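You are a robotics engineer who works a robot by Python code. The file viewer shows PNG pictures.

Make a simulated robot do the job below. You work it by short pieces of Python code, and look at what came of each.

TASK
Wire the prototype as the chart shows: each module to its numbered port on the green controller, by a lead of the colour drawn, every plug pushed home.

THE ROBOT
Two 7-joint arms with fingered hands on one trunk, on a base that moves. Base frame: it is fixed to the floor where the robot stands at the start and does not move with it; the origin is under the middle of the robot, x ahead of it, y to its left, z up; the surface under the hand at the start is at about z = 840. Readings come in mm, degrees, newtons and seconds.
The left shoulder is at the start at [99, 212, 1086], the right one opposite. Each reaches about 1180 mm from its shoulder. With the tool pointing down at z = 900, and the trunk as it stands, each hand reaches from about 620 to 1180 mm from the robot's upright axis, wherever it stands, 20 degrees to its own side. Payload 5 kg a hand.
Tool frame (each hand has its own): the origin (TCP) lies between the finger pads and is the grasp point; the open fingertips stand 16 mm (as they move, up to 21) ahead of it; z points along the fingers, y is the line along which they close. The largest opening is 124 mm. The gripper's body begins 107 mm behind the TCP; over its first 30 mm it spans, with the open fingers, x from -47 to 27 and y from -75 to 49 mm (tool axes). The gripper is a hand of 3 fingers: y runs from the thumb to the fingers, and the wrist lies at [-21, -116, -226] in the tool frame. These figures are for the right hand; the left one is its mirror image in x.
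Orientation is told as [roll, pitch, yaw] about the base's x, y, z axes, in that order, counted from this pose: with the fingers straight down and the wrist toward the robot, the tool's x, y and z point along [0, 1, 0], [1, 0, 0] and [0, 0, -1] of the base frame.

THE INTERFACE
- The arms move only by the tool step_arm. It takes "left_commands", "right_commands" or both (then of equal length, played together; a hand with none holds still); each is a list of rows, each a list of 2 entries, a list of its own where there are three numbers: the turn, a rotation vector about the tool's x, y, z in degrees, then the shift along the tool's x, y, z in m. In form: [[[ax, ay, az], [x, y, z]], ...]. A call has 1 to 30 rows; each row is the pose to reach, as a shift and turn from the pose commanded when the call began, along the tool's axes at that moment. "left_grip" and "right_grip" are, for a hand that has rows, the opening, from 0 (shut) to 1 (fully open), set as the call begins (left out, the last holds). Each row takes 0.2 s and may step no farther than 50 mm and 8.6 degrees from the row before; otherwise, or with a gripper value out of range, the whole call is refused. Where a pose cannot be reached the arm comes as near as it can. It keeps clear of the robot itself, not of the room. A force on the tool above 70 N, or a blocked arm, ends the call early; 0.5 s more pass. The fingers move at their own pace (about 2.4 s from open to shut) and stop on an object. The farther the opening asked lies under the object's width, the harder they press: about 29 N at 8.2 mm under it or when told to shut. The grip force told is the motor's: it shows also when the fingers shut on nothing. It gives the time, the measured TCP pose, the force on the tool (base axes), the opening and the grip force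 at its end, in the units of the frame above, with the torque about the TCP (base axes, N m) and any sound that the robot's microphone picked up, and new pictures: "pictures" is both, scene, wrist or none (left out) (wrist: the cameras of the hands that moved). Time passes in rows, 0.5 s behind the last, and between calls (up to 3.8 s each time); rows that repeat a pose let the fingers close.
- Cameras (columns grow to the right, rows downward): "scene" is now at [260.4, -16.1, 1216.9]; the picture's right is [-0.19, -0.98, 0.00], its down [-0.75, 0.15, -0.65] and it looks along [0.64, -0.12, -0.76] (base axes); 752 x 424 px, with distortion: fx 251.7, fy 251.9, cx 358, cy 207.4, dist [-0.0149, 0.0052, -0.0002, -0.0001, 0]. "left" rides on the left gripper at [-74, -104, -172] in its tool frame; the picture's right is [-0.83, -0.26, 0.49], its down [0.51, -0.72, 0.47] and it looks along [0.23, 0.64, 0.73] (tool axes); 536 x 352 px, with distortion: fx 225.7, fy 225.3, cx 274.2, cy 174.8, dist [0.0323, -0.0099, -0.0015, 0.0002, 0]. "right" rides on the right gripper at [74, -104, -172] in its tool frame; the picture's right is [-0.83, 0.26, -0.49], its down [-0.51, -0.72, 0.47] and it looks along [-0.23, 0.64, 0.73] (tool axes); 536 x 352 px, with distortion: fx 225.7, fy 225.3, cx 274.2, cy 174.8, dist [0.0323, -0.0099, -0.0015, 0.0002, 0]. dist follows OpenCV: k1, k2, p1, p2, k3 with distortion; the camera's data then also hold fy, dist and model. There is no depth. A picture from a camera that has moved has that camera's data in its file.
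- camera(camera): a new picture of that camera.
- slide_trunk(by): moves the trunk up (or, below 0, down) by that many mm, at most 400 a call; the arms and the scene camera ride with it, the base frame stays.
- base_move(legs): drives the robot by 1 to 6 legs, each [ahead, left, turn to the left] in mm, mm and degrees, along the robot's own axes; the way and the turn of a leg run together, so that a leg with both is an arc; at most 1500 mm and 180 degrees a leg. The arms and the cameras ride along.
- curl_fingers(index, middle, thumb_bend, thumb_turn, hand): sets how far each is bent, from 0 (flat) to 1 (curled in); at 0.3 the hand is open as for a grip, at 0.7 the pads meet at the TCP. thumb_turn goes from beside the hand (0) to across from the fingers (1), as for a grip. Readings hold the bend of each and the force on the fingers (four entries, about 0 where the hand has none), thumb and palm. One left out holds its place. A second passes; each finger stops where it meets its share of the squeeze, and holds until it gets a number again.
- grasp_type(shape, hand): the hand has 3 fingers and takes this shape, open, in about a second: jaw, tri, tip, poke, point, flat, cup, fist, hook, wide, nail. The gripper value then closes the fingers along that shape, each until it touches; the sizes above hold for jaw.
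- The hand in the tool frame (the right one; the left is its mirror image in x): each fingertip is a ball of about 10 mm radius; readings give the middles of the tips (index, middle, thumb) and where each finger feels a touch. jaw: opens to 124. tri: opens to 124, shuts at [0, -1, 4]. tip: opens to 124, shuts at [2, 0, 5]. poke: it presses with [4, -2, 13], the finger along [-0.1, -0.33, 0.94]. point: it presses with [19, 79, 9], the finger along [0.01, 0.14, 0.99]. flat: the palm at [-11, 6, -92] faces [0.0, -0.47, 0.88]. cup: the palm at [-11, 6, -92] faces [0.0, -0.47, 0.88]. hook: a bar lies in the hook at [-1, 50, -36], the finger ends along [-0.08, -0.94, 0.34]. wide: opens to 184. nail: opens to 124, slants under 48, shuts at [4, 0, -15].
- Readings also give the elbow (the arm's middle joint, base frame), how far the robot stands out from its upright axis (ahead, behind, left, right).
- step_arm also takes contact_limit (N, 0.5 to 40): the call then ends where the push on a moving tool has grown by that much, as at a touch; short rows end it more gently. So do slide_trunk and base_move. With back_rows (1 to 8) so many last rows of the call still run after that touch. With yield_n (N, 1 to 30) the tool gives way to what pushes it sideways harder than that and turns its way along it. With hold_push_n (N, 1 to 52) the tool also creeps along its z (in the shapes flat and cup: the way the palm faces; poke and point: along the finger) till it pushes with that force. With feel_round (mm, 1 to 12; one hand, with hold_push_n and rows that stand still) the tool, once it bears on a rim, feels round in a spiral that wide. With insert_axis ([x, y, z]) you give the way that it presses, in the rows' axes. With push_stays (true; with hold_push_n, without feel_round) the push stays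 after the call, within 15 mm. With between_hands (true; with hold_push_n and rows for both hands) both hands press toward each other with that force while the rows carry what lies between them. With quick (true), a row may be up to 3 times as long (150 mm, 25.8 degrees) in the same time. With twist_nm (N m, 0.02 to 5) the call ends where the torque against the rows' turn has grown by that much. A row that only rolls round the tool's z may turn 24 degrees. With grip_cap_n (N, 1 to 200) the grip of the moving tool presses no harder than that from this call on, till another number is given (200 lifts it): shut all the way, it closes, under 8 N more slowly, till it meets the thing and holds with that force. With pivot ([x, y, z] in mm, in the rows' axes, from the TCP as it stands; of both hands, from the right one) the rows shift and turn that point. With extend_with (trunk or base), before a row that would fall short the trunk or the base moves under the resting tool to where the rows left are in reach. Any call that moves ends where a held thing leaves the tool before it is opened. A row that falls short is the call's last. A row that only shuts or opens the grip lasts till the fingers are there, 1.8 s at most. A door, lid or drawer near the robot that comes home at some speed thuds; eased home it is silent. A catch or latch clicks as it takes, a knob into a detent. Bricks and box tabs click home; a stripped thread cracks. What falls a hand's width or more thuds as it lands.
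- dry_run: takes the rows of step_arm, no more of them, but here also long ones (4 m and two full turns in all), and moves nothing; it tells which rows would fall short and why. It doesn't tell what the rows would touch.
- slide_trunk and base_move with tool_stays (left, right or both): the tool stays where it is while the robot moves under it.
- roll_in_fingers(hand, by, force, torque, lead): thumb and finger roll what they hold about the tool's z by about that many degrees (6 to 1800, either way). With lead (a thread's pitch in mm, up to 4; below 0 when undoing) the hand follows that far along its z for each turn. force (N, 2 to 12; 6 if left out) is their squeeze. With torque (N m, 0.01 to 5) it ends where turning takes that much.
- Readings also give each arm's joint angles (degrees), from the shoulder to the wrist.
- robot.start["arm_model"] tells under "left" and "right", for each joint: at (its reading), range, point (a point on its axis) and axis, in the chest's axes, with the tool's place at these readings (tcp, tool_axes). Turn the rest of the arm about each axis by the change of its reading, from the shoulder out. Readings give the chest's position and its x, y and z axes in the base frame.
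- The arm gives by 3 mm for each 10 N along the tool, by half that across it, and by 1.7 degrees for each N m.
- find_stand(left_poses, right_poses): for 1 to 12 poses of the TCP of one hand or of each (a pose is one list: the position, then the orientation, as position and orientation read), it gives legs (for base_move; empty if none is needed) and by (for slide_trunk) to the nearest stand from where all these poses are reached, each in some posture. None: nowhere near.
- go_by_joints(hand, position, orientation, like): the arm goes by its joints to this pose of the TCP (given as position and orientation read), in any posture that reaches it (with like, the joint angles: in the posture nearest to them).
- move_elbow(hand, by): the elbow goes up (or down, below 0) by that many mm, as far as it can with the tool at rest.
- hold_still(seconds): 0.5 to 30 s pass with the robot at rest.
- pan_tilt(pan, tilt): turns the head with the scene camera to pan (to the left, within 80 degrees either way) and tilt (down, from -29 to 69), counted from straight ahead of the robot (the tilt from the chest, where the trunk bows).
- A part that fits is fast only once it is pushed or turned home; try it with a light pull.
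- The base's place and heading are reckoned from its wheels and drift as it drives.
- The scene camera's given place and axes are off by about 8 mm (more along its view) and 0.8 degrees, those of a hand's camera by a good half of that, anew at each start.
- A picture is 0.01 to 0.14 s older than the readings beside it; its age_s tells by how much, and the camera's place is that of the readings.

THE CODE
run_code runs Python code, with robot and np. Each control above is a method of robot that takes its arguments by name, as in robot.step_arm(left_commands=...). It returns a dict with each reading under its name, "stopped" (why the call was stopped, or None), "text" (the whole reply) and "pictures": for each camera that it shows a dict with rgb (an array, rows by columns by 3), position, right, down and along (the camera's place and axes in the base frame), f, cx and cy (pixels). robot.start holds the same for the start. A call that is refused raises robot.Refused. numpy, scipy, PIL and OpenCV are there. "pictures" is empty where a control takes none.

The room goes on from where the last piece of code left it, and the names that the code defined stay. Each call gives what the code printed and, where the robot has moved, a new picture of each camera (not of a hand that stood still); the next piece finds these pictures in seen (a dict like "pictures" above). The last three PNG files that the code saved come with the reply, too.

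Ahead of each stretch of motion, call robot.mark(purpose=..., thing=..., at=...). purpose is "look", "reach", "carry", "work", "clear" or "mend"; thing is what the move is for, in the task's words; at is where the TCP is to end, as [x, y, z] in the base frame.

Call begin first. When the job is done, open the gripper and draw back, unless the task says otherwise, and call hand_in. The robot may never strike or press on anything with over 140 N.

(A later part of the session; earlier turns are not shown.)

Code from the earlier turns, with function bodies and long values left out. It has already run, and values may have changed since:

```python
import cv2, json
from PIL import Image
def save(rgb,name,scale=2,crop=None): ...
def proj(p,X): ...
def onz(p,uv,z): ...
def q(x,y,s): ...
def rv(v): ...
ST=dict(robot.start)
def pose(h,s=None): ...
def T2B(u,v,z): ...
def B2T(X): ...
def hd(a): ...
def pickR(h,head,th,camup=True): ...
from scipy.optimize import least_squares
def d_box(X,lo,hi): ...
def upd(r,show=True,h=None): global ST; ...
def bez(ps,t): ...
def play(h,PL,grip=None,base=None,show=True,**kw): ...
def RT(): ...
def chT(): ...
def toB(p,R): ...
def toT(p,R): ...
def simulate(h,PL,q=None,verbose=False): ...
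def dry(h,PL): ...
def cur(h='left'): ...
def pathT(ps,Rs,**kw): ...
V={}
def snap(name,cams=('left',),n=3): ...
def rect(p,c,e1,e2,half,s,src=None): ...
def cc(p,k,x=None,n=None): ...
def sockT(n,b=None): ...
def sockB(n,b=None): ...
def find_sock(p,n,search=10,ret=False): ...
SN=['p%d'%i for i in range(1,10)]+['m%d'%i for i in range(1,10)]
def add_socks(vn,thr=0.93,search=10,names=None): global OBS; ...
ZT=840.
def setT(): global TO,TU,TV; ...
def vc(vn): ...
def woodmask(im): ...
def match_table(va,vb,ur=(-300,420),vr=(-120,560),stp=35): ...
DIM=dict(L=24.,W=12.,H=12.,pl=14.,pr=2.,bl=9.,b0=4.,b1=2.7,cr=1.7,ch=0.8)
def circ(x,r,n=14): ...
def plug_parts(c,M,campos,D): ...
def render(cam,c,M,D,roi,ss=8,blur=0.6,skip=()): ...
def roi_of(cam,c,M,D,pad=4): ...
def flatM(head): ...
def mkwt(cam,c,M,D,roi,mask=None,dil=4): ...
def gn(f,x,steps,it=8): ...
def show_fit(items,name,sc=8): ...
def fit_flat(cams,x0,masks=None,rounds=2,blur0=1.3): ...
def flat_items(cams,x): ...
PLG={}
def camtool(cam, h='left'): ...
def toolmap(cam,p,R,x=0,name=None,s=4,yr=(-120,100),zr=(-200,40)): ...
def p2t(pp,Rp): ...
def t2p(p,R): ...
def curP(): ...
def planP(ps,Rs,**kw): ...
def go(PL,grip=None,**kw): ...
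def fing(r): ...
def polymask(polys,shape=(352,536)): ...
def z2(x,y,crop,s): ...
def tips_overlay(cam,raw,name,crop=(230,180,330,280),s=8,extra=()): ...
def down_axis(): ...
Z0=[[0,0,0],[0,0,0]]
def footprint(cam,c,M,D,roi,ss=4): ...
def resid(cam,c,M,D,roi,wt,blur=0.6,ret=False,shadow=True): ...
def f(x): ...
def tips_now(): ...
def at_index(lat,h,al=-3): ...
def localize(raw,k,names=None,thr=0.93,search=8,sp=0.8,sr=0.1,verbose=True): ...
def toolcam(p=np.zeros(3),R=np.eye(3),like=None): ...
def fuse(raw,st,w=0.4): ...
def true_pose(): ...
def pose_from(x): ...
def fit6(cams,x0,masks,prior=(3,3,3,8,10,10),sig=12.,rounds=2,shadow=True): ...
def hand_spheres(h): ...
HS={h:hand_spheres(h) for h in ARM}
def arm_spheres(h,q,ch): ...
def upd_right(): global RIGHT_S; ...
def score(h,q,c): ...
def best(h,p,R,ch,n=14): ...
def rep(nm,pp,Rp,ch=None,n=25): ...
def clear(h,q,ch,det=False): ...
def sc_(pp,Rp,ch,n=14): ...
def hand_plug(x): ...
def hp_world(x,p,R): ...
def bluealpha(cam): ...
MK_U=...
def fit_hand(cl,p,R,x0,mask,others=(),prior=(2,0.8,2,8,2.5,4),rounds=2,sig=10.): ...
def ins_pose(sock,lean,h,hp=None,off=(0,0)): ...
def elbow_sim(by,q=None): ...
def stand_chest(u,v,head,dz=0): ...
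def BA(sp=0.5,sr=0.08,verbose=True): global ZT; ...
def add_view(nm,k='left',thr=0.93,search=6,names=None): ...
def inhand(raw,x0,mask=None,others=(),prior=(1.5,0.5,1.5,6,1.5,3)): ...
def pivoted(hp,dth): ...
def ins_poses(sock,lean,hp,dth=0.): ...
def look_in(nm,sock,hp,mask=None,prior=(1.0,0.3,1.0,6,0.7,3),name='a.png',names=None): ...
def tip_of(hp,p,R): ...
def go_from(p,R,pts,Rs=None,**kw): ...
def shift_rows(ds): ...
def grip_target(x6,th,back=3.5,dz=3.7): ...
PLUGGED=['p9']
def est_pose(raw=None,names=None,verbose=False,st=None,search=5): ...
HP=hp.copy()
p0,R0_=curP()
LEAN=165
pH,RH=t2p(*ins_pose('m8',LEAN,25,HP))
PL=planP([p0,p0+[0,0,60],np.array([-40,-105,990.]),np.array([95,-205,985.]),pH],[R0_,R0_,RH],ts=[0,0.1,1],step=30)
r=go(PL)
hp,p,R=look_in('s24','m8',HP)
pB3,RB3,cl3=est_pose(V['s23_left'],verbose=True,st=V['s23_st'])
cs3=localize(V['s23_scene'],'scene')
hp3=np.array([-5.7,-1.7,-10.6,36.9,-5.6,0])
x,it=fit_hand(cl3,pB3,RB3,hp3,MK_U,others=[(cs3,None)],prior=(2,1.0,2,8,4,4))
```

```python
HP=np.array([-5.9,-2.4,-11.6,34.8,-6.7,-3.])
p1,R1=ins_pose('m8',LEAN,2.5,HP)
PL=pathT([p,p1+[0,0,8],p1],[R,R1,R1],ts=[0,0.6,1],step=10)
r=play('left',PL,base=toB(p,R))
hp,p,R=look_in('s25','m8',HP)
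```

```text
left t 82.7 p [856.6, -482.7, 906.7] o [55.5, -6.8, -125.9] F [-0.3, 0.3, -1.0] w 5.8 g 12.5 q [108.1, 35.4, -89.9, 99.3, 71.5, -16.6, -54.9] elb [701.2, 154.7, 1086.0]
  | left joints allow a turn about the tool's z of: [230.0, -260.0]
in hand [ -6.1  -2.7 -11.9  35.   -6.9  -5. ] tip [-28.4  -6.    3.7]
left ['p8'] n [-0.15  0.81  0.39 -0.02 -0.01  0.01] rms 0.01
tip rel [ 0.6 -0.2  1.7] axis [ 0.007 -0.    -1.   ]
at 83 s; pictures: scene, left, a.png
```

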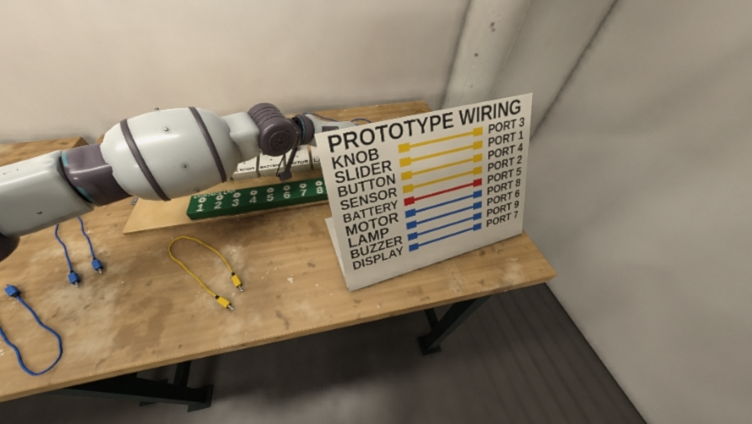

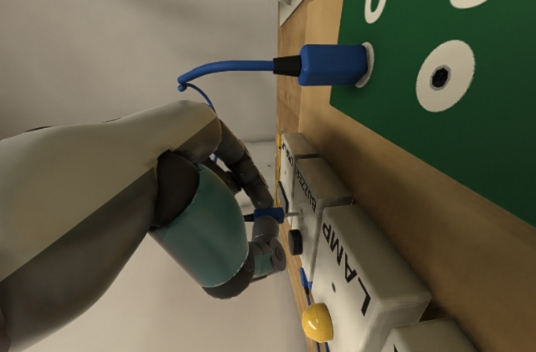

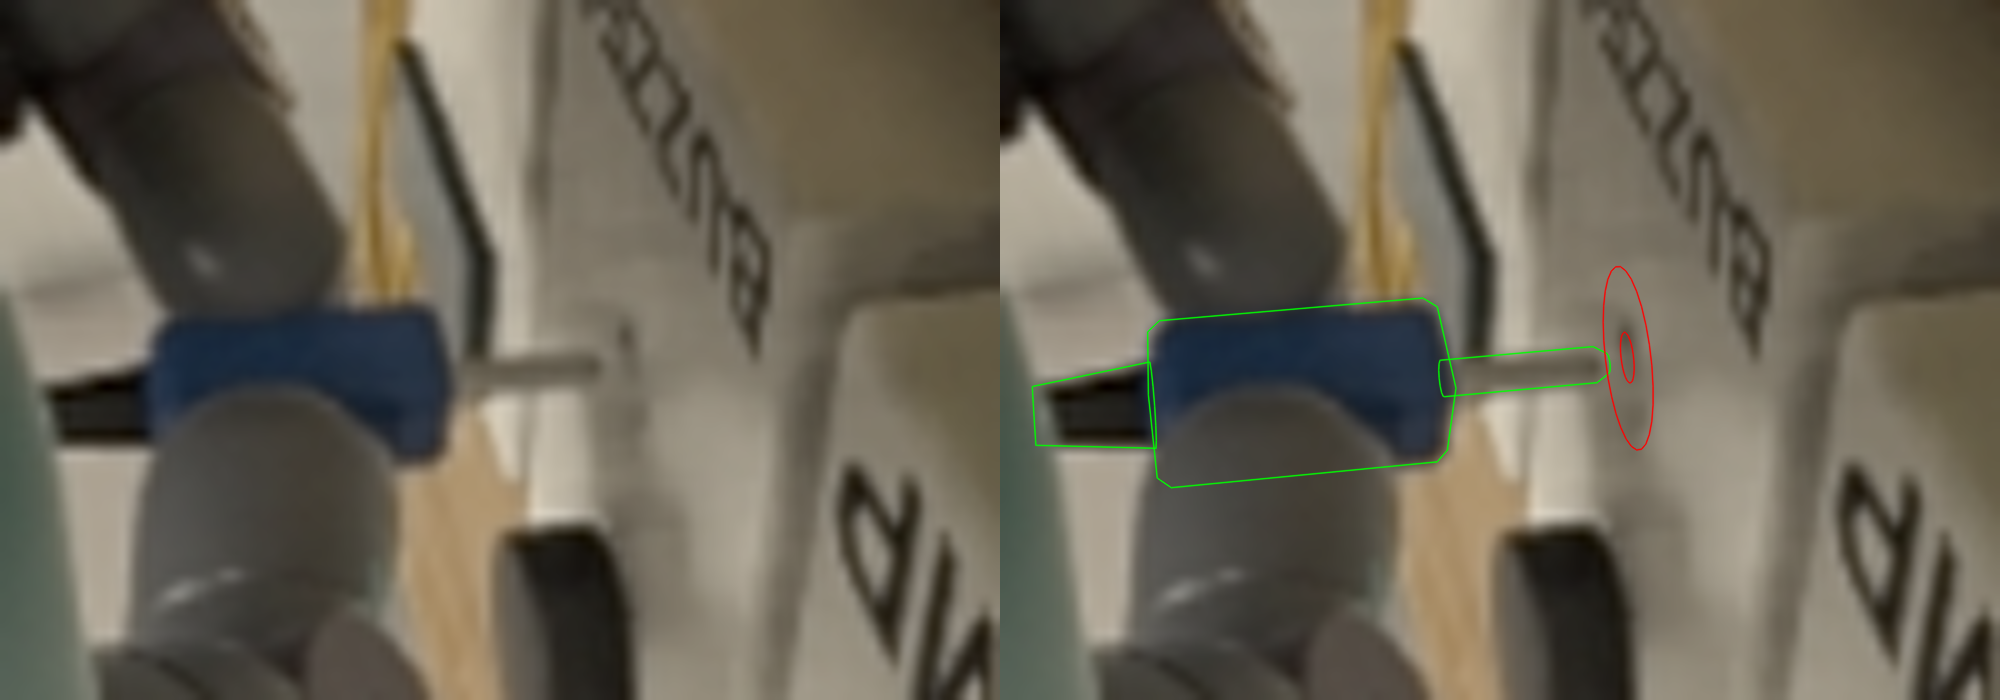

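```python
raw=V['s25_left']; c0=cc(fuse(raw,ST),'left')
for n in ('p8','p9','m6','m7','m8','m9'): print(n,proj(c0,sockB(n)).round(2),find_sock(c0,n,5))
g=np.asarray(raw['rgbf']).mean(2); u0,v0=proj(c0,sockB('m8'))[0].round().astype(int)
print(u0,v0); print(g[v0-7:v0+8,u0-4:u0+5].round().astype(int))
u0,v0=proj(c0,sockB('m7'))[0].round().astype(int); print(u0,v0); print(g[v0-7:v0+8,u0-4:u0+5].round().astype(int))
```

```text
p8 [[438.59  81.65]] (array([440.5079102 ,  77.54043381]), np.float32(0.9804629), array([-0.95071436,  0.12839895]))
p9 [[360.22  67.78]] (array([362.940795 ,  65.1571183]), np.float32(0.50213045), array([-1.05458007,  1.72450794]))
m6 [[416.49 491.9 ]] None
m7 [[332.52 289.43]] (array([333.17955281, 286.88899623]), np.float32(0.90254956), array([-2.57910059,  0.0923031 ]))
m8 [[300.96 213.18]] (array([301.2448007 , 210.95388761]), np.float32(0.6452116), array([-2.67195413,  0.22747306]))
m9 [[284.53 173.39]] (array([284.9586835 , 172.12039173]), np.float32(0.7729358), array([-2.74362327,  1.91656078]))
301 213
[[ 88  88  90  89  91  91  91  90  88]
 [ 83  80  81  82  86  90  93  94  91]
 [ 82  79  78  77  75  84  92  95  92]
 [ 87  84  80  75  61  75  91  95  92]
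 [ 93  88  81  72  48  68  91  95  91]
 [ 91  88  84  75  54  66  93  94  90]
 [ 68  71  86  81  66  68  87  89  90]
 [ 52  50  74  79  68  67  82  86  87]
 [ 58  58  76  78  71  68  80  86  88]
 [ 74  75  81  78  76  75  81  86  91]
 [ 93  84  81  78  77  77  81  88  94]
 [105  85  77  74  72  70  76  96 101]
 [107  84  76  73  69  66  74  98 106]
 [110  87  77  74  69  66  77  98 108]
 [116  89  77  74  70  72  86 100 110]]
333 289
[[167 166 152 131 143 160 160 157 156]
 [169 169 148  99 112 157 164 161 158]
 [170 171 150  80  75 143 166 164 161]
 [172 172 154  82  57 114 163 166 164]
 [174 173 159  90  53  90 155 166 165]
 [175 174 167 109  56  75 141 167 167]
 [173 174 173 128  62  65 126 167 167]
 [174 174 175 154  80  61 119 166 169]
 [175 174 174 167 110  69 120 167 170]
 [176 176 176 175 145  98 130 169 172]
 [178 177 177 177 172 139 146 171 174]
 [178 178 178 177 177 168 167 175 175]
 [179 179 179 177 178 177 176 176 176]
 [180 180 179 178 178 178 177 177 176]
 [180 180 179 177 177 177 177 177 178]]
at 83 s; pictures: none, as the robot has not moved
```

```python
def loc2(raw,extra=(),st=None,thr=0.88,search=5,verbose=True,sp=0.6,sr=0.12):
    raw=fuse(raw,st or ST); n=np.zeros(6)
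    for it in range(2):
        cam=cc(raw,'left',None,n); ob=list(extra)
        for nm in SN:
            if nm in [e[0] for e in extra] or nm in PLUGGED or nm=='p2': continue
            f=find_sock(cam,nm,search if it==0 else 4)
            if f and f[1]>(thr if nm[0]=='m' else 0.93): ob.append((nm,f[0]))
        if not ob: print('no sockets'); return (*camtool(raw),cc(raw,'left'))
        X=np.array([sockB(o[0]) for o in ob]); U=np.array([o[1] for o in ob]); w=np.array([0.12+0.25*cam['f']/np.linalg.norm(x-cam['position']) for x in X])[:,None]
        fn=lambda n:np.r_[((proj(cc(raw,'left',None,n),X)-U)/w).ravel(),n/np.r_[sp,sp,sp,sr,sr,sr]]
        n=least_squares(fn,n,loss='soft_l1',f_scale=2).x
    cam=cc(raw,'left',None,n)
    if verbose: print('n',n.round(2),{o[0]:d.round(1).tolist() for o,d in zip(ob,U-proj(cam,X))})
    return (*camtool(cc(raw,'left',np.zeros(6),n)),cam)
pB,RB,cl=loc2(raw,[('m8',np.array([301.25,210.95]))]); p,R=toT(pB,RB)
print((tip_of(hp,p,R)-sockT('m8')).round(1))
```

```text
n [-0.41  0.89 -0.08 -0.18  0.    0.01] {'m8': [-0.1, -0.5], 'p8': [0.2, 0.2], 'm7': [0.1, -0.1]}
[0.9 0.6 2. ]
at 83 s; pictures: none, as the robot has not moved
```

```python
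d=tip_of(hp,p,R)-sockT('m8'); HP=hp
robot.mark(purpose='work',thing='blue plug into the BUZZER socket',at=T2B(*(p-d+[0,0,-15])).tolist())
r=robot.step_arm(left_commands=shift_rows([[-d[0],-d[1],-0.5],[-d[0],-d[1],-3],[-d[0],-d[1],-6],[-d[0],-d[1],-9]]),contact_limit=2.5); upd(r,True,'left'); fing(r)
def show_in(nm,sock,hp,extra=(),name='a.png',prior=(1.0,0.3,1.0,6,0.7,3),fit=True):
    raw=snap(nm,('left',),4)
    if fit: hp,it=inhand(raw,hp,prior=prior)
    pB,RB,cl=loc2(raw,extra); p,R=toT(pB,RB); c_,M_=hp_world(hp,p,R); tip=c_+27.4*M_[:,0]
    print('tip rel',(tip-sockT(sock)).round(1),'axis',M_[:,0].round(3), 'hole',find_sock(cl,sock,4))
    uv=proj(cl,T2B(*tip))[0]; x0,y0=int(uv[0])-60,int(uv[1])-30; s=9
    im=np.asarray(raw['rgbf'])[y0:y0+60,x0:x0+95]; im=np.clip((im/255)**0.7*255,0,255).astype(np.uint8); im=cv2.resize(im,None,fx=s,fy=s,interpolation=cv2.INTER_CUBIC); im2=im.copy()
    for n,P in plug_parts(*hp_world(hp,pB,RB),np.asarray(cl['position']),DIM):
        if n in('pin','edge','boot'): cv2.polylines(im2,[cv2.convexHull((((proj(cl,P)-[x0,y0]+.5)*s-.5)*16).round().astype(np.int32))],True,(0,255,0),1,cv2.LINE_AA,4)
    t=np.linspace(0,2*np.pi,30)
    for rr in (2.2,8): cv2.polylines(im2,[(((proj(cl,[T2B(*(sockT(sock)+[rr*np.cos(x),rr*np.sin(x),0])) for x in t])-[x0,y0]+.5)*s-.5)*16).round().astype(np.int32)],True,(255,0,0),1,cv2.LINE_AA,4)
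    Image.fromarray(np.concatenate([im,im2],1)).save(name)
    return hp,p,R
hp,p,R=show_in('s26','m8',HP,fit=False)
```

```text
left t 84.3 p [855.4, -482.8, 900.4] o [55.4, -6.9, -125.9] F [0.9, 0.0, -1.3] w 5.8 g 12.2 q [107.4, 35.3, -89.9, 99.2, 70.8, -16.5, -54.7] elb [701.2, 157.1, 1081.8]
STOPPED: stopped in row 4 (left hand): the force on the tool changed by as much as was asked; the commanded pose now lies on the row's line, as far along as the tool got
  | left joints allow a turn about the tool's z of: [230.0, -260.0] | stopped in row 4 (left hand): the force on the tool changed by as much as was asked; the commanded pose now lies on the row's line, as far along as the tool got
   tips [[-5.7, 11.4, -14.4], [11.6, -2.9, -71.1], [-1.6, -16.7, -16.9]] ff [10.7, 0.0, 0.1, 0.0, 10.8, 0.0] T [0.0, 0.01, 0.02] {'left_touch': [[-4.5, 4.1, -12.8], None, [-2.6, -8.3, -14.0]]}
n [-0.05  0.89  0.32 -0.03 -0.01  0.02] {'p8': [0.0, -0.4]}
tip rel [-0.9 -0.8 -4.9] axis [ 0.006 -0.001 -1.   ] hole (array([293.33577452, 214.10269469]), np.float32(0.48513517), array([ 0.97735407, -1.99714317]))
at 84 s; pictures: scene, left, a.png
```

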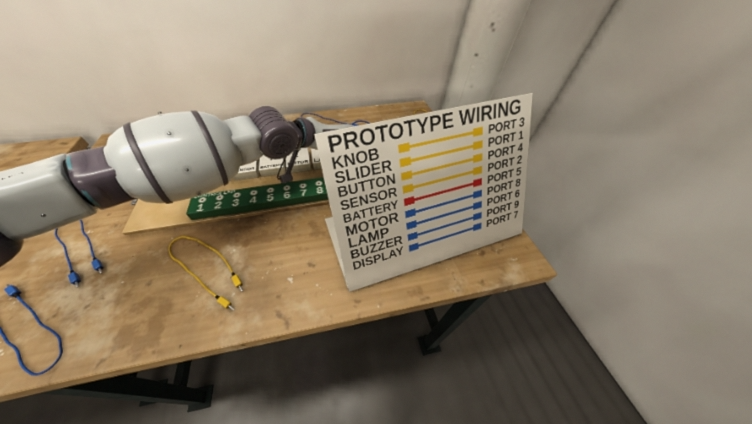

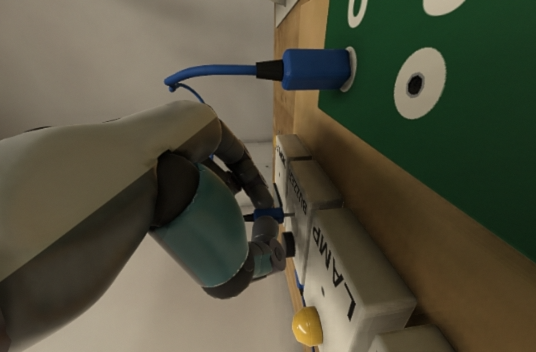

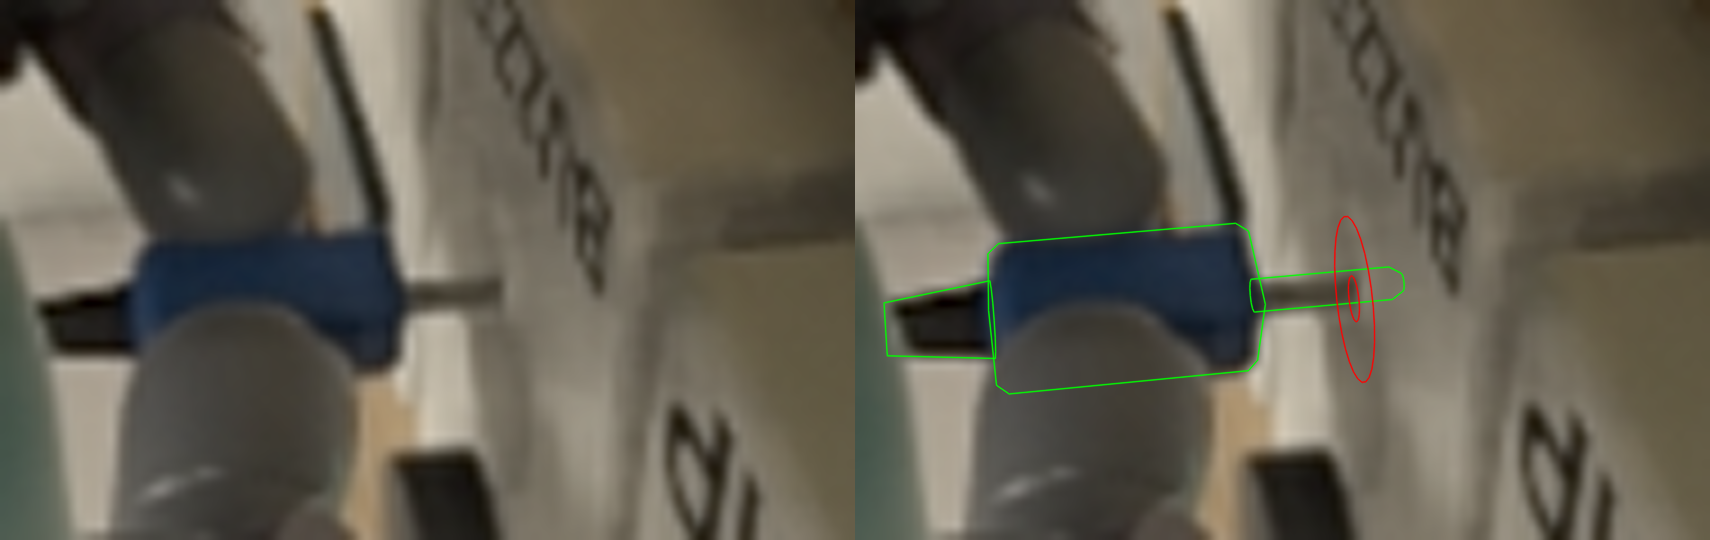

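```python
r=robot.step_arm(left_commands=[Z0]*6,left_grip=0,grip_cap_n=200,hold_push_n=20,insert_axis=down_axis()); upd(r,True,'left'); fing(r)
hp,p,R=show_in('s27','m8',HP,prior=(3,1,3,6,1.5,3))
```

```text
left t 85.9 p [854.5, -481.9, 888.7] o [55.6, -7.0, -125.9] F [0.6, 2.2, 12.2] w 4.3 g 29.0 q [106.5, 35.2, -90.2, 98.6, 70.5, -15.4, -55.4] elb [698.7, 157.3, 1076.3]
  | left joints allow a turn about the tool's z of: [230.0, -110.0] | heard: snap
   tips [[-6.1, 11.2, -14.8], [11.6, -2.9, -71.1], [0.0, -15.1, -17.6]] ff [25.6, 0.0, 0.0, 0.0, 28.3, 0.0] T [0.07, 0.14, 0.0] {'left_touch': [[-3.2, 3.9, -10.1], None, [-3.0, -8.2, -11.1]]}
in hand [ -4.5  -2.5 -13.6  36.5  -6.5  -5.8] tip [-26.4  -5.6   2.6]
n [-0.13  1.12  0.37 -0.04 -0.01  0.01] {'p8': [0.1, -0.6]}
tip rel [ -1.5  -0.5 -14.4] axis [ 0.032 -0.02  -0.999] hole (array([279.20615998, 211.33682984]), np.float32(0.29737046), array([-0.08522426, -6.80025752]))
at 86 s; pictures: scene, left, a.png
```

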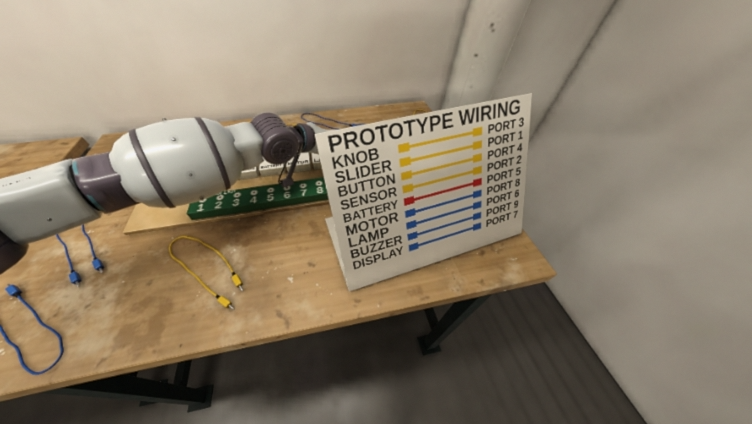

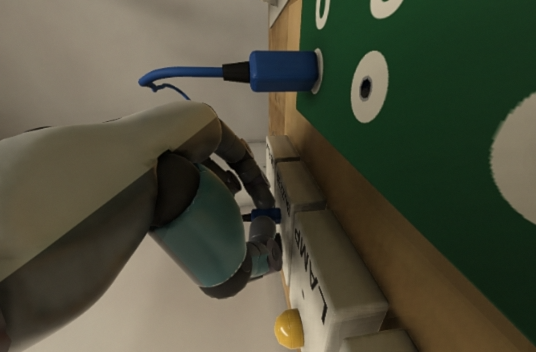

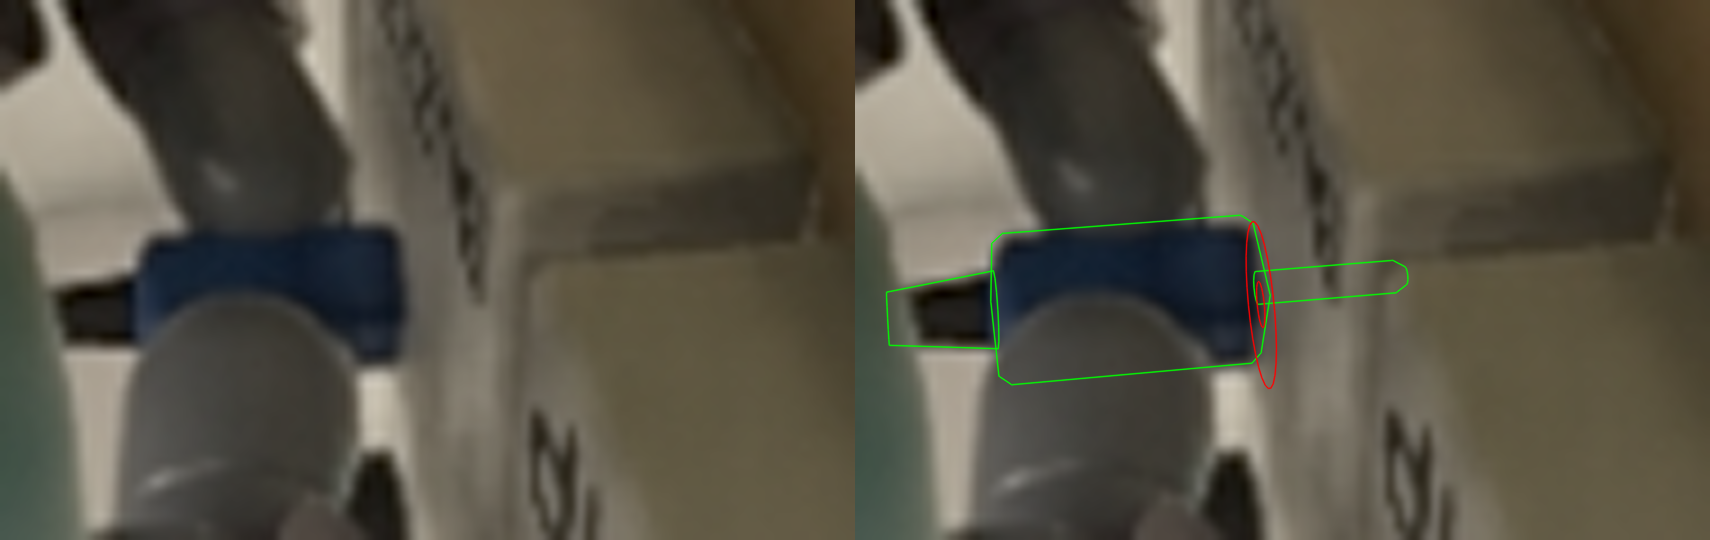

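```python
robot.mark(purpose='work',thing='blue plug in the BUZZER socket (light pull)',at=(pose('left')[0]+[0,0,7]).tolist())
r=robot.step_arm(left_commands=shift_rows([[0,0,4.5],[0,0,7]])); upd(r,True,'left')
print({k:np.round(v,1).tolist() if not isinstance(v,dict) else v for k,v in PLG.items()})
LEADS={'B2':[(-140,395,-146),(-117,363,-146)],'B3':[(-177,533,48),(-145,507,48)],'Y1':[(-251,89,-135),(-210,70,-150)],'Y2':[(84,431,138),(107,464,140)],'R':[(318,77,-62),(282,58,-62)],'Y3':[(346,-87,-102),(308,-84,-102)],'B4':[(305,-267,-117),(272,-247,-117)],'Y4':[(172,-439,166),(162,-481,166)]}
PLUGGED=['p9','m8']
for k,L in LEADS.items():
    for u,v,h in L: print(k,(u,v,h),[sc_(np.array([u,v,852.]),pickR('left',h,th,cu),chT(),10) for cu in (True,False) for th in (25,40)])
```

```text
left t 86.4 p [854.6, -481.8, 889.0] o [55.5, -6.8, -125.9] F [-1.4, 2.2, 2.7] w 4.4 g 29.2 q [106.7, 35.2, -90.2, 98.7, 70.7, -15.8, -55.3] elb [698.9, 158.0, 1079.2]
  | left joints allow a turn about the tool's z of: [230.0, -260.0]
{'B1a': [-148.3, 173.1, -55.6], 'B1b': [-111.3, 189.8, -53.1], 'B2a': [-140.4, 394.3, -144.7], 'B2b': [-117.3, 362.1, -145.6], 'Y1a': [-256.6, 91.1, -86.2], 'Y2a': [83.8, 430.9, 135.4], 'Y2b': [107.0, 463.7, 138.7]}
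B2 (-140, 395, -146) ['  68', '  54', '  61', '  19']
B2 (-117, 363, -146) ['  58', '  52', '  64', '  54']
B3 (-177, 533, 48) ['  26', '  41', '  44', '  45']
B3 (-145, 507, 48) ['  30', '  45', '  66', '  57']
Y1 (-251, 89, -135) ['  40', '  60', '  35', '  53']
Y1 (-210, 70, -150) ['  68', '  59', '  11', '  12']
Y2 (84, 431, 138) ['  . ', '  . ', '  66', '  39']
Y2 (107, 464, 140) ['  . ', '  . ', '  66', '  29']
R (318, 77, -62) ['  68', '  58', '  . ', '  . ']
R (282, 58, -62) ['  66', '  45', '  . ', '  . ']
Y3 (346, -87, -102) ['  35', '  32', '  . ', '  . ']
Y3 (308, -84, -102) ['  68', '  59', '  . ', '  . ']
B4 (305, -267, -117) ['  67', '  59', '  . ', '  . ']
B4 (272, -247, -117) ['  68', '  58', '  . ', '  . ']
Y4 (172, -439, 166) ['  . ', '  . ', '  . ', '  . ']
Y4 (162, -481, 166) ['  . ', '  . ', '  . ', '  . ']
at 86 s; pictures: scene
```

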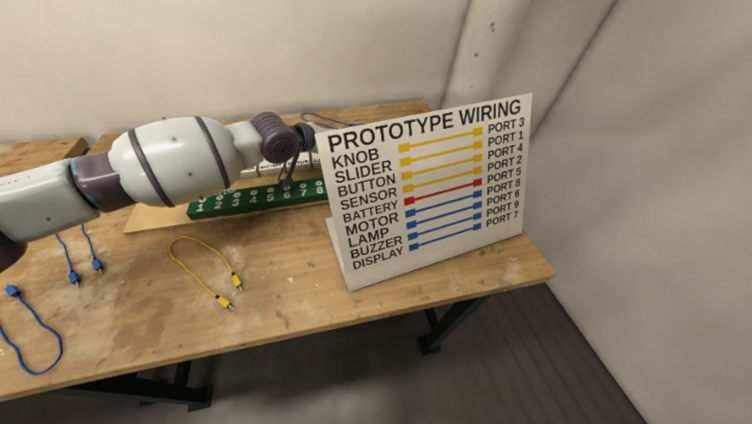

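```python
r=robot.step_arm(left_commands=shift_rows([[0,0,2.8]])); upd(r,True,'left')
HPT=np.array([-4.8,-2.3,-13,35,-7,-3.])
def hand_clear(sock,lean,plugged,hp=HPT,h=-14.8):
    p,R=ins_pose(sock,lean,h,hp); X=p+HS['left'][:,:3]@R.T; r=HS['left'][:,3]
    if not plugged: return 99,None
    D=np.array([np.minimum(d_box(X,sockT(n)+[-5.5,-5.5,0],sockT(n)+[5.5,5.5,25.5]),d_box(X,sockT(n)+[-3,-3,0],sockT(n)+[3,3,38]))-r for n in plugged]); i,j=np.unravel_index(D.argmin(),D.shape)
    return int(D.min()),plugged[i],j
for nm,sock,pl,leans in [('A m9','m9',['p9','m8','p8','m6'],range(140,210,10)),('B m9','m9',['p9','m8'],range(140,210,10)),('A p8','p8',['p9','m8'],range(90,170,10)),('B p8','p8',['p9','m8','p7','m9'],range(60,170,10)),('m7','m7',['p9','m8','p7','m9','p8','m6','p6'],range(130,210,10))]:
    PLUGGED=pl
    print(nm,[(l,hand_clear(sock,l,pl),sc_(*t2p(*ins_pose(sock,l,-14.8,HPT)),chT(),8).strip()) for l in leans])
PLUGGED=['p9','m8']
```

```text
left t 86.9 p [856.1, -482.4, 888.2] o [55.5, -6.8, -125.9] F [-0.2, 1.6, -0.6] w 4.2 g 28.8 q [106.6, 35.3, -90.0, 98.9, 70.4, -16.0, -55.1] elb [698.4, 156.9, 1079.1]
  | left joints allow a turn about the tool's z of: [230.0, -260.0]
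A m9 [(140, (-12, 'm8', np.int64(5)), '9'), (150, (-11, 'm8', np.int64(5)), '9'), (160, (-21, 'p8', np.int64(14)), '2'), (170, (2, 'p9', np.int64(14)), '23'), (180, (13, 'm8', np.int64(3)), '33'), (190, (16, 'm8', np.int64(3)), '33'), (200, (20, 'm8', np.int64(3)), '11')]
B m9 [(140, (-12, 'm8', np.int64(5)), '9'), (150, (-11, 'm8', np.int64(5)), '9'), (160, (-1, 'm8', np.int64(5)), '19'), (170, (2, 'p9', np.int64(14)), '23'), (180, (13, 'm8', np.int64(3)), '33'), (190, (16, 'm8', np.int64(3)), '33'), (200, (20, 'm8', np.int64(3)), '11')]
A p8 [(90, (26, 'p9', np.int64(1)), '38'), (100, (24, 'p9', np.int64(0)), '37'), (110, (22, 'p9', np.int64(0)), '16'), (120, (19, 'p9', np.int64(0)), '34'), (130, (17, 'p9', np.int64(0)), '33'), (140, (14, 'p9', np.int64(0)), '33'), (150, (10, 'p9', np.int64(2)), '33'), (160, (4, 'p9', np.int64(2)), '29')]
B p8 [(60, (6, 'p7', np.int64(6)), '10'), (70, (10, 'p7', np.int64(6)), '17'), (80, (10, 'p7', np.int64(7)), '23'), (90, (8, 'p7', np.int64(7)), '31'), (100, (8, 'p7', np.int64(7)), '30'), (110, (8, 'p7', np.int64(7)), '30'), (120, (8, 'p7', np.int64(7)), '31'), (130, (6, 'p7', np.int64(3)), '28'), (140, (0, 'p7', np.int64(3)), '25'), (150, (-5, 'p7', np.int64(3)), '19'), (160, (-12, 'p7', np.int64(3)), '12')]
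m7 [(130, (-2, 'm6', np.int64(5)), '17'), (140, (-12, 'm6', np.int64(5)), '9'), (150, (-11, 'm6', np.int64(5)), '9'), (160, (-1, 'm6', np.int64(5)), '19'), (170, (9, 'm6', np.int64(5)), '30'), (180, (13, 'm6', np.int64(3)), '33'), (190, (9, 'm8', np.int64(4)), '31'), (200, (2, 'm8', np.int64(4)), '24')]
at 87 s; pictures: scene
```

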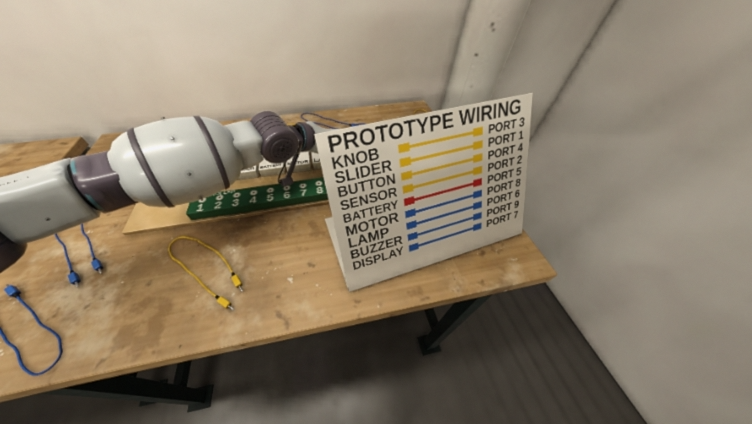

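```python
PLUGGED=['p9','m8','p8']
hs=list(range(0,360,20))
print('head   ',' '.join('%4d'%h for h in hs))
for (u,v) in [(-140,0),(-140,150),(-200,-40)]:
    for cu in (True,False):
        print((u,v),'U' if cu else 'D',' '.join(sc_(np.array([u,v,851.]),pickR('left',h,42,cu),chT(),8) for h in hs))
HPD=np.array([-3.5,-2,-13,-42,0,0.])
for s in ('m6','m7','m5','p7','p6'):
    print(s,'D',[(l,sc_(*t2p(*ins_pose(s,l,-14.8,HPD)),chT(),8).strip()) for l in range(70,190,15)])
PLUGGED=['p9','m8']
```

```text
head       0   20   40   60   80  100  120  140  160  180  200  220  240  260  280  300  320  340
(-140, 0) U   -7  -39  -54  -31   28   31   47   51   49   50   46   49   57   50   22   .    .    24
(-140, 0) D   28   10   .    19   -3  -24  -51  -40   10   19   40   18   46  -15   54   55   55   55
(-140, 150) U   23   19   26   34   57   23   52   16   49   49   46   49   57   57   44   17   .    . 
(-140, 150) D   49   22   .    .    18   15   24   40   44   39   49   37   36   30   55   55   55   55
(-200, -40) U   12   -7  -40  -57  -14   -2   10   35   50   57   57   57   51   18   .    .    .    11
(-200, -40) D   .    .    .    .    -7  -22  -38  -52  -47    0   11   24   15  -52   55   55   53   22
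m6 D [(70, '4'), (85, '3'), (100, '5'), (115, '13'), (130, '20'), (145, '29'), (160, '24'), (175, '11')]
m7 D [(70, '11'), (85, '10'), (100, '13'), (115, '22'), (130, '16'), (145, '18'), (160, '9'), (175, '-32')]
m5 D [(70, '17'), (85, '17'), (100, '17'), (115, '17'), (130, '-20'), (145, '25'), (160, '34'), (175, '35')]
p7 D [(70, '35'), (85, '35'), (100, '35'), (115, '35'), (130, '16'), (145, '-9'), (160, '-45'), (175, '-57')]
p6 D [(70, '35'), (85, '35'), (100, '35'), (115, '35'), (130, '35'), (145, '25'), (160, '-17'), (175, '-53')]
at 87 s; pictures: none, as the robot has not moved
```

```python
PLUGGED=['p9']
def flat_target(x,th,back=4.0,hgt=10.,roll=0.):
    """pinch centre and axes for a flat plug x=(u,v,heading)"""
    a=hd(x[2]); Rp=pickR('left',x[2],th,True)
    P=np.array([x[0],x[1],ZT+hgt])-a*(back+(10-5.5)*np.tan(np.radians(min(th,40)))*0.55)
    return P,rv(a*roll)@Rp
xa=PLG['B2a']; P,Rp=flat_target(xa,32,hgt=18.3); print(P)
p0,R0_=curP()
Ph=P-35*Rp[:,2]
PL=planP([p0,p0-40*R0_[:,2]+[0,0,10],np.array([50,-130,1010.]),np.array([-80,330,1010.]),Ph-40*Rp[:,2],Ph],[R0_,R0_,Rp,Rp],ts=[0,0.12,0.85,1],step=45)
qq=simulate('left',PL,verbose=True)
simulate('left',planP([Ph,P,P+[-13,19,0]],[Rp,Rp])+planP([P+[-13,19,0],P+[-13,19,-8]],[Rp,flat_target(xa,43)[1]]),qq)
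```

```text
[-135.84924134  397.51490295  859.27734455]
0 [ 117. -217.  905.] [106.  37. -88. 102.  68. -18. -52.] 0.0 {'chart': 94, 'table': 68, 'wall': 332, 'boxes': 19, 'feat': 28, 'plugs': 32, 'self': 377, 'rarm': 480}
1 [  99. -201.  929.] [107.  39. -86. 106.  68. -22. -48.] 0.0001 {'chart': 80, 'table': 98, 'wall': 350, 'boxes': 43, 'feat': 51, 'plugs': 52, 'self': 360, 'rarm': 467}
2 [  89. -188.  944.] [108.  41. -85. 107.  71. -26. -43.] 0.0 {'chart': 78, 'table': 128, 'wall': 361, 'boxes': 59, 'feat': 69, 'plugs': 67, 'self': 351, 'rarm': 457}
3 [  80. -173.  960.] [110.  42. -84. 108.  76. -29. -39.] 0.0 {'chart': 85, 'table': 158, 'wall': 371, 'boxes': 76, 'feat': 86, 'plugs': 71, 'self': 345, 'rarm': 451}
4 [  70. -148.  974.] [112.  45. -83. 109.  82. -33. -36.] 0.0 {'chart': 105, 'table': 178, 'wall': 383, 'boxes': 93, 'feat': 98, 'plugs': 75, 'self': 342, 'rarm': 456}
5 [  56. -109.  984.] [112.  49. -82. 111.  88. -35. -36.] 0.0 {'chart': 113, 'table': 192, 'wall': 396, 'boxes': 102, 'feat': 116, 'plugs': 86, 'self': 342, 'rarm': 478}
6 [ 43. -68. 990.] [113.  53. -81. 112.  95. -38. -37.] 0.0 {'chart': 120, 'table': 201, 'wall': 404, 'boxes': 108, 'feat': 132, 'plugs': 105, 'self': 346, 'rarm': 507}
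7 [ 30. -27. 993.] [112.  57. -80. 112. 100. -40. -38.] 0.0 {'chart': 133, 'table': 207, 'wall': 413, 'boxes': 112, 'feat': 146, 'plugs': 131, 'self': 351, 'rarm': 520}
8 [ 17.  15. 995.] [112.  62. -79. 113. 106. -43. -41.] 0.0 {'chart': 154, 'table': 204, 'wall': 422, 'boxes': 114, 'feat': 165, 'plugs': 163, 'self': 359, 'rarm': 526}
9 [  4.  56. 996.] [111.  66. -78. 112. 111. -45. -43.] 0.0 {'chart': 178, 'table': 202, 'wall': 431, 'boxes': 115, 'feat': 178, 'plugs': 199, 'self': 367, 'rarm': 530}
10 [ -8.  98. 996.] [110.  70. -77. 112. 115. -48. -46.] 0.0 {'chart': 208, 'table': 205, 'wall': 441, 'boxes': 116, 'feat': 190, 'plugs': 235, 'self': 375, 'rarm': 534}
11 [-20. 139. 995.] [110.  73. -76. 111. 120. -51. -49.] 0.0 {'chart': 242, 'table': 213, 'wall': 450, 'boxes': 116, 'feat': 201, 'plugs': 274, 'self': 387, 'rarm': 538}
12 [-33. 180. 994.] [109.  76. -76. 109. 124. -54. -51.] 0.0 {'chart': 277, 'table': 213, 'wall': 459, 'boxes': 120, 'feat': 209, 'plugs': 311, 'self': 404, 'rarm': 540}
13 [-45. 222. 991.] [108.  79. -75. 107. 127. -58. -53.] 0.0 {'chart': 313, 'table': 211, 'wall': 465, 'boxes': 129, 'feat': 217, 'plugs': 350, 'self': 425, 'rarm': 542}
14 [-58. 263. 986.] [108.  82. -76. 104. 130. -62. -54.] 0.0 {'chart': 352, 'table': 207, 'wall': 470, 'boxes': 134, 'feat': 218, 'plugs': 388, 'self': 449, 'rarm': 544}
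15 [-70. 304. 979.] [107.  83. -76. 100. 132. -66. -55.] 0.0 {'chart': 392, 'table': 200, 'wall': 473, 'boxes': 138, 'feat': 218, 'plugs': 427, 'self': 476, 'rarm': 545}
16 [-82. 344. 967.] [107.  84. -77.  96. 134. -71. -54.] 0.0 {'chart': 434, 'table': 188, 'wall': 475, 'boxes': 135, 'feat': 219, 'plugs': 464, 'self': 501, 'rarm': 545}
17 [-92. 371. 951.] [106.  84. -78.  91. 135. -75. -51.] 0.0 {'chart': 466, 'table': 171, 'wall': 473, 'boxes': 118, 'feat': 220, 'plugs': 490, 'self': 507, 'rarm': 545}
18 [-98. 388. 933.] [105.  83. -79.  88. 136. -77. -48.] 0.0 {'chart': 488, 'table': 150, 'wall': 469, 'boxes': 101, 'feat': 218, 'plugs': 505, 'self': 507, 'rarm': 545}
19 [-106.  400.  914.] [104.  82. -81.  85. 137. -79. -46.] 0.0 {'chart': 488, 'table': 127, 'wall': 469, 'boxes': 87, 'feat': 217, 'plugs': 518, 'self': 506, 'rarm': 544}
20 [-117.  407.  887.] [102.  83. -82.  85. 138. -78. -49.] 0.0 {'chart': 489, 'table': 100, 'wall': 480, 'boxes': 73, 'feat': 220, 'plugs': 525, 'self': 508, 'rarm': 545}
21 [-124.  404.  874.] [101.  83. -83.  85. 138. -76. -50.] 0.0 {'chart': 490, 'table': 86, 'wall': 486, 'boxes': 67, 'feat': 220, 'plugs': 523, 'self': 508, 'rarm': 545}
n 22 q_end [101.  83. -83.  85. 138. -76. -50.] elbowT [-522.  565. 1154.] err 0.0001 margin 26 {'chart': 78, 'table': 68, 'wall': 332, 'boxes': 19, 'feat': 28, 'plugs': 32, 'self': 342, 'rarm': 451}
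n 4 q_end [ 97.  81. -86.  80. 145. -82. -52.] elbowT [-509.  561. 1140.] err 0.0 margin 19 {'chart': 485, 'table': 30, 'wall': 491, 'boxes': 58, 'feat': 225, 'plugs': 521, 'self': 506, 'rarm': 544}
at 87 s; pictures: none, as the robot has not moved
```

```python
robot.mark(purpose='clear',thing='blue plug in the BUZZER socket',at=PL[2][0].tolist())
r=robot.step_arm(left_commands=[Z0],left_grip=21/124); upd(r,True,'left')
PLUGGED=['p9','m8']
robot.mark(purpose='reach',thing='blue lead for MOTOR and port 8',at=PL[-1][0].tolist())
r=go(PL); fing(r)
snap('s28',('left','scene','right'),3); save(V['s28_left']['rgb'],'a.png',2.5); save(V['s28_right']['rgb'],'b.png',4,(0,110,300,300))
```

```text
left t 88.4 p [856.1, -482.4, 888.7] o [55.5, -6.8, -125.9] F [-0.3, -0.1, 1.2] w 23.2 g 0.0 q [106.6, 35.3, -89.9, 98.9, 70.3, -16.0, -55.0] elb [698.4, 156.9, 1079.1]
  | left joints allow a turn about the tool's z of: [230.0, -260.0]
left t 93.4 p [802.8, 190.2, 872.0] o [-32.0, -0.7, -68.7] F [0.1, -0.3, 0.3] w 23.1 g 0.1 q [99.6, 83.4, -81.6, 85.6, 138.0, -76.0, -50.0] elb [470.0, 466.8, 1152.3]
  | left joints allow a turn about the tool's z of: [70.0, -210.0]
   tips [[-4.7, 20.5, -14.3], [12.4, -4.0, -56.5], [-3.3, -22.1, -16.5]] ff [0.0, 0.0, 0.1, 0.0, 0.1, 0.0] T [0.05, 0.0, 0.02] {}
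at 93 s; pictures: scene, left, a.png, b.png
```

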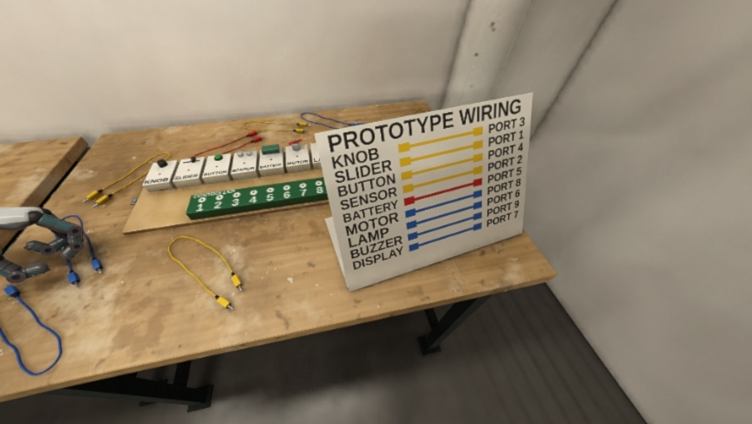

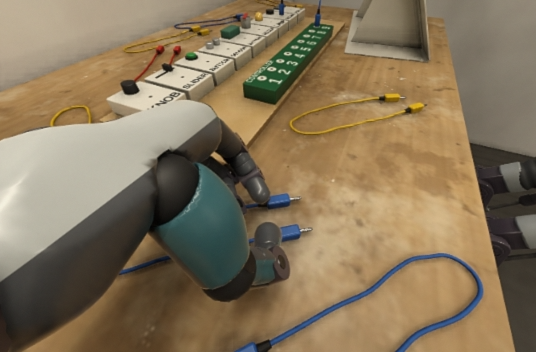

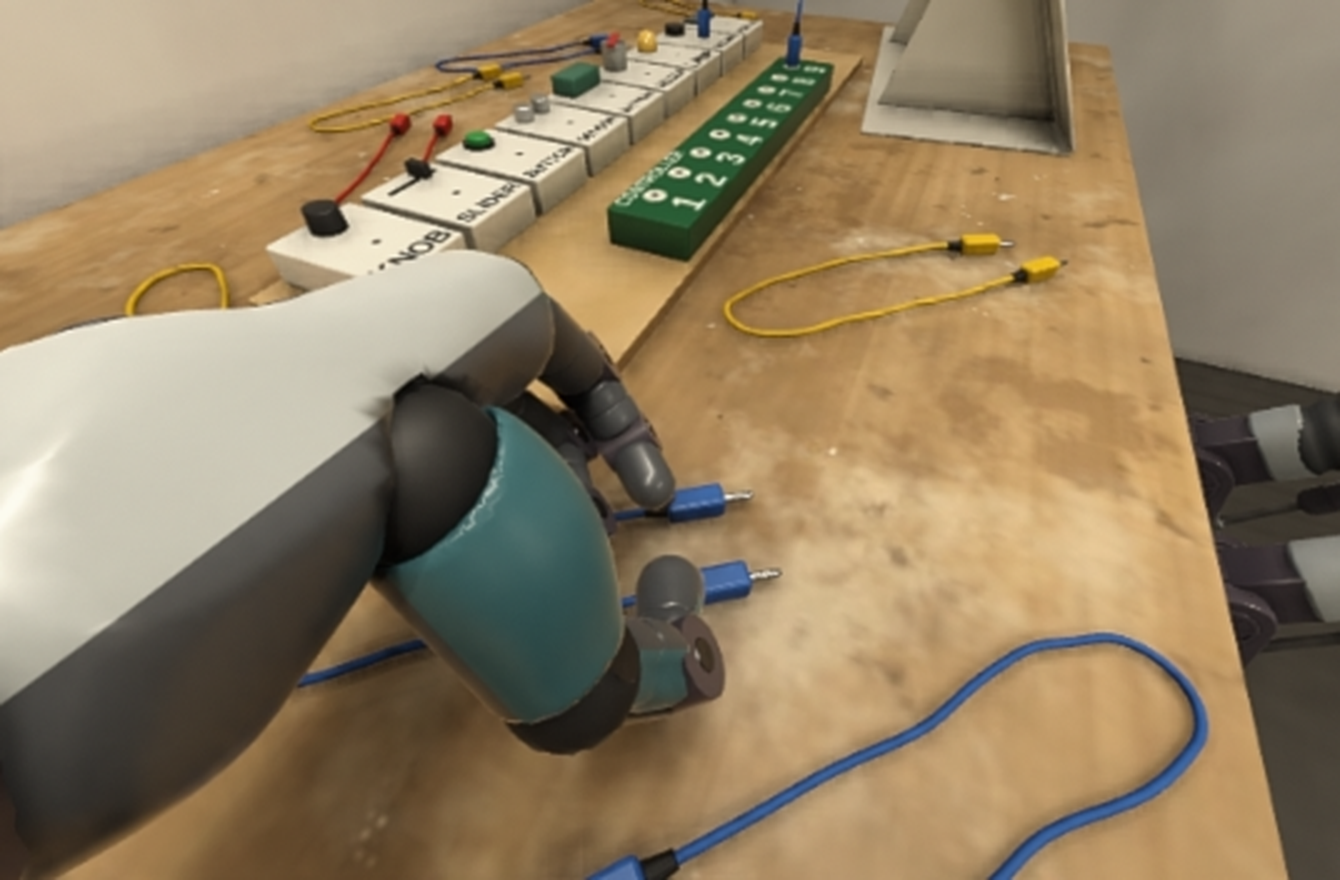

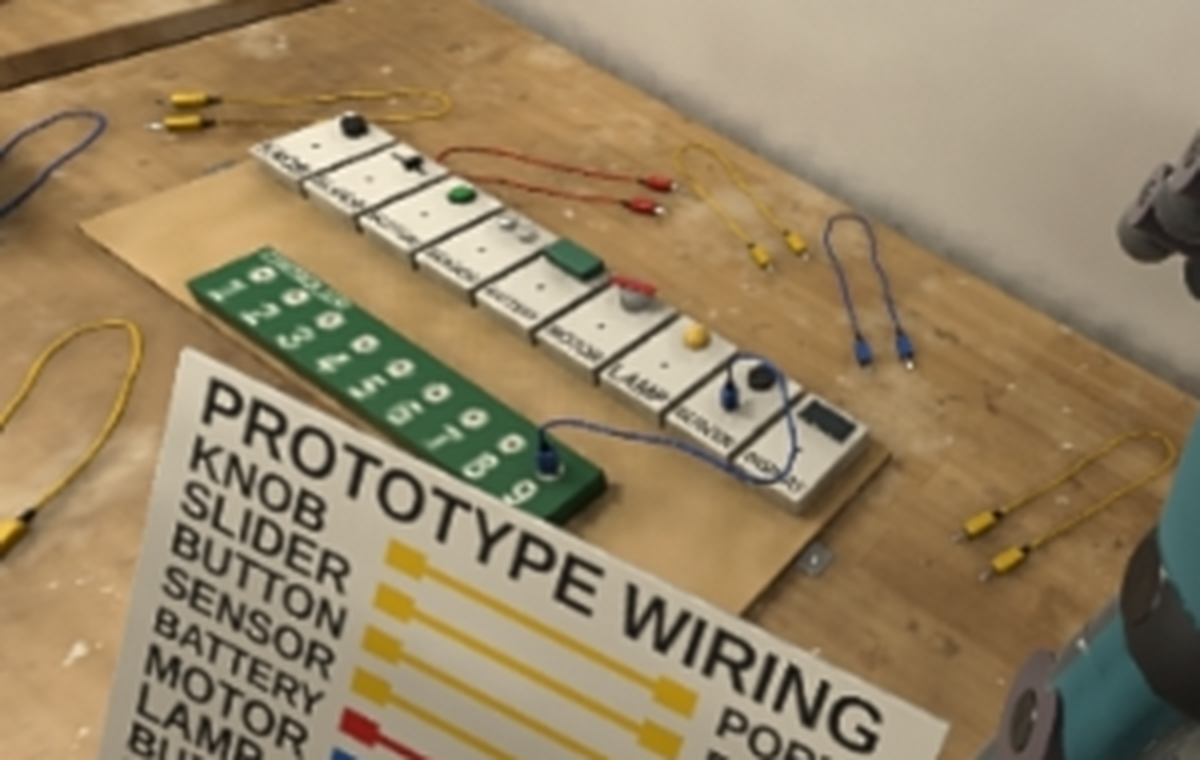

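```python
pB,RB,cl=loc2(V['s28_left']); cs=localize(V['s28_scene'],'scene')
S=2.5
mk=polymask([[q(635,620,S),q(634,580,S),q(650,552,S),q(690,552,S),q(707,580,S),q(706,625,S)],[q(595,440,S),q(625,495,S),q(650,512,S),q(676,495,S),q(670,450,S),q(640,400,S)]])
xa,e=fit_flat([cl],PLG['B2a'],[mk]); xb,e2=fit_flat([cl],PLG['B2b'],[mk]); print(xa.round(1),e,xb.round(1),e2)
ya=B2T(onz(cl,q(980,244,S),ZT+5.5)[0]); yb=B2T(onz(cl,q(1040,270,S),ZT+5.5)[0]); print(ya,yb)
y1a,e=fit_flat([cl,cs],[ya[0],ya[1],-150]); y1b,e=fit_flat([cl,cs],[yb[0],yb[1],-135]); print(y1a.round(1),y1b.round(1))
show_fit(flat_items([cl],xa)+flat_items([cl],xb)+flat_items([cl],y1a)+flat_items([cl],y1b),'a.png')
for px in [(680,858),(800,790),(930,725),(1030,648),(1110,635),(1200,720),(1130,800),(1000,875)]: print(B2T(onz(cl,q(*px,S),ZT+2)[0]).round()[:2],end=' ')
```

```text
n [-0.42  0.68 -0.51  0.   -0.03 -0.03] {'p1': [-0.1, -0.0], 'm1': [0.3, -0.2], 'm2': [0.1, -0.1], 'm3': [0.1, -0.0], 'm6': [-0.2, 0.2]}
scene ['p1', 'p3', 'p4', 'p5', 'p6', 'p7', 'p8', 'm1', 'm2', 'm3', 'm4'] n [ 0.04  0.16  0.03 -0.01  0.01  0.01] rms 0.05
[-140.1  394.3 -142.8] 12.287967594439804 [-117.   361.3 -143.4] 12.599608126887844
[-213.47271601   67.44320544  846.47734455] [-253.36987281   87.38436602  846.47734455]
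[-212.4   70.5 -152.5] [-251.7   89.7 -132.4]
[-163.  480.] [-190.  449.] [-226.  412.] [-256.  369.] [-284.  351.] [-310.  372.] [-286.  408.] [-250.  445.]
at 93 s; pictures: a.png
```

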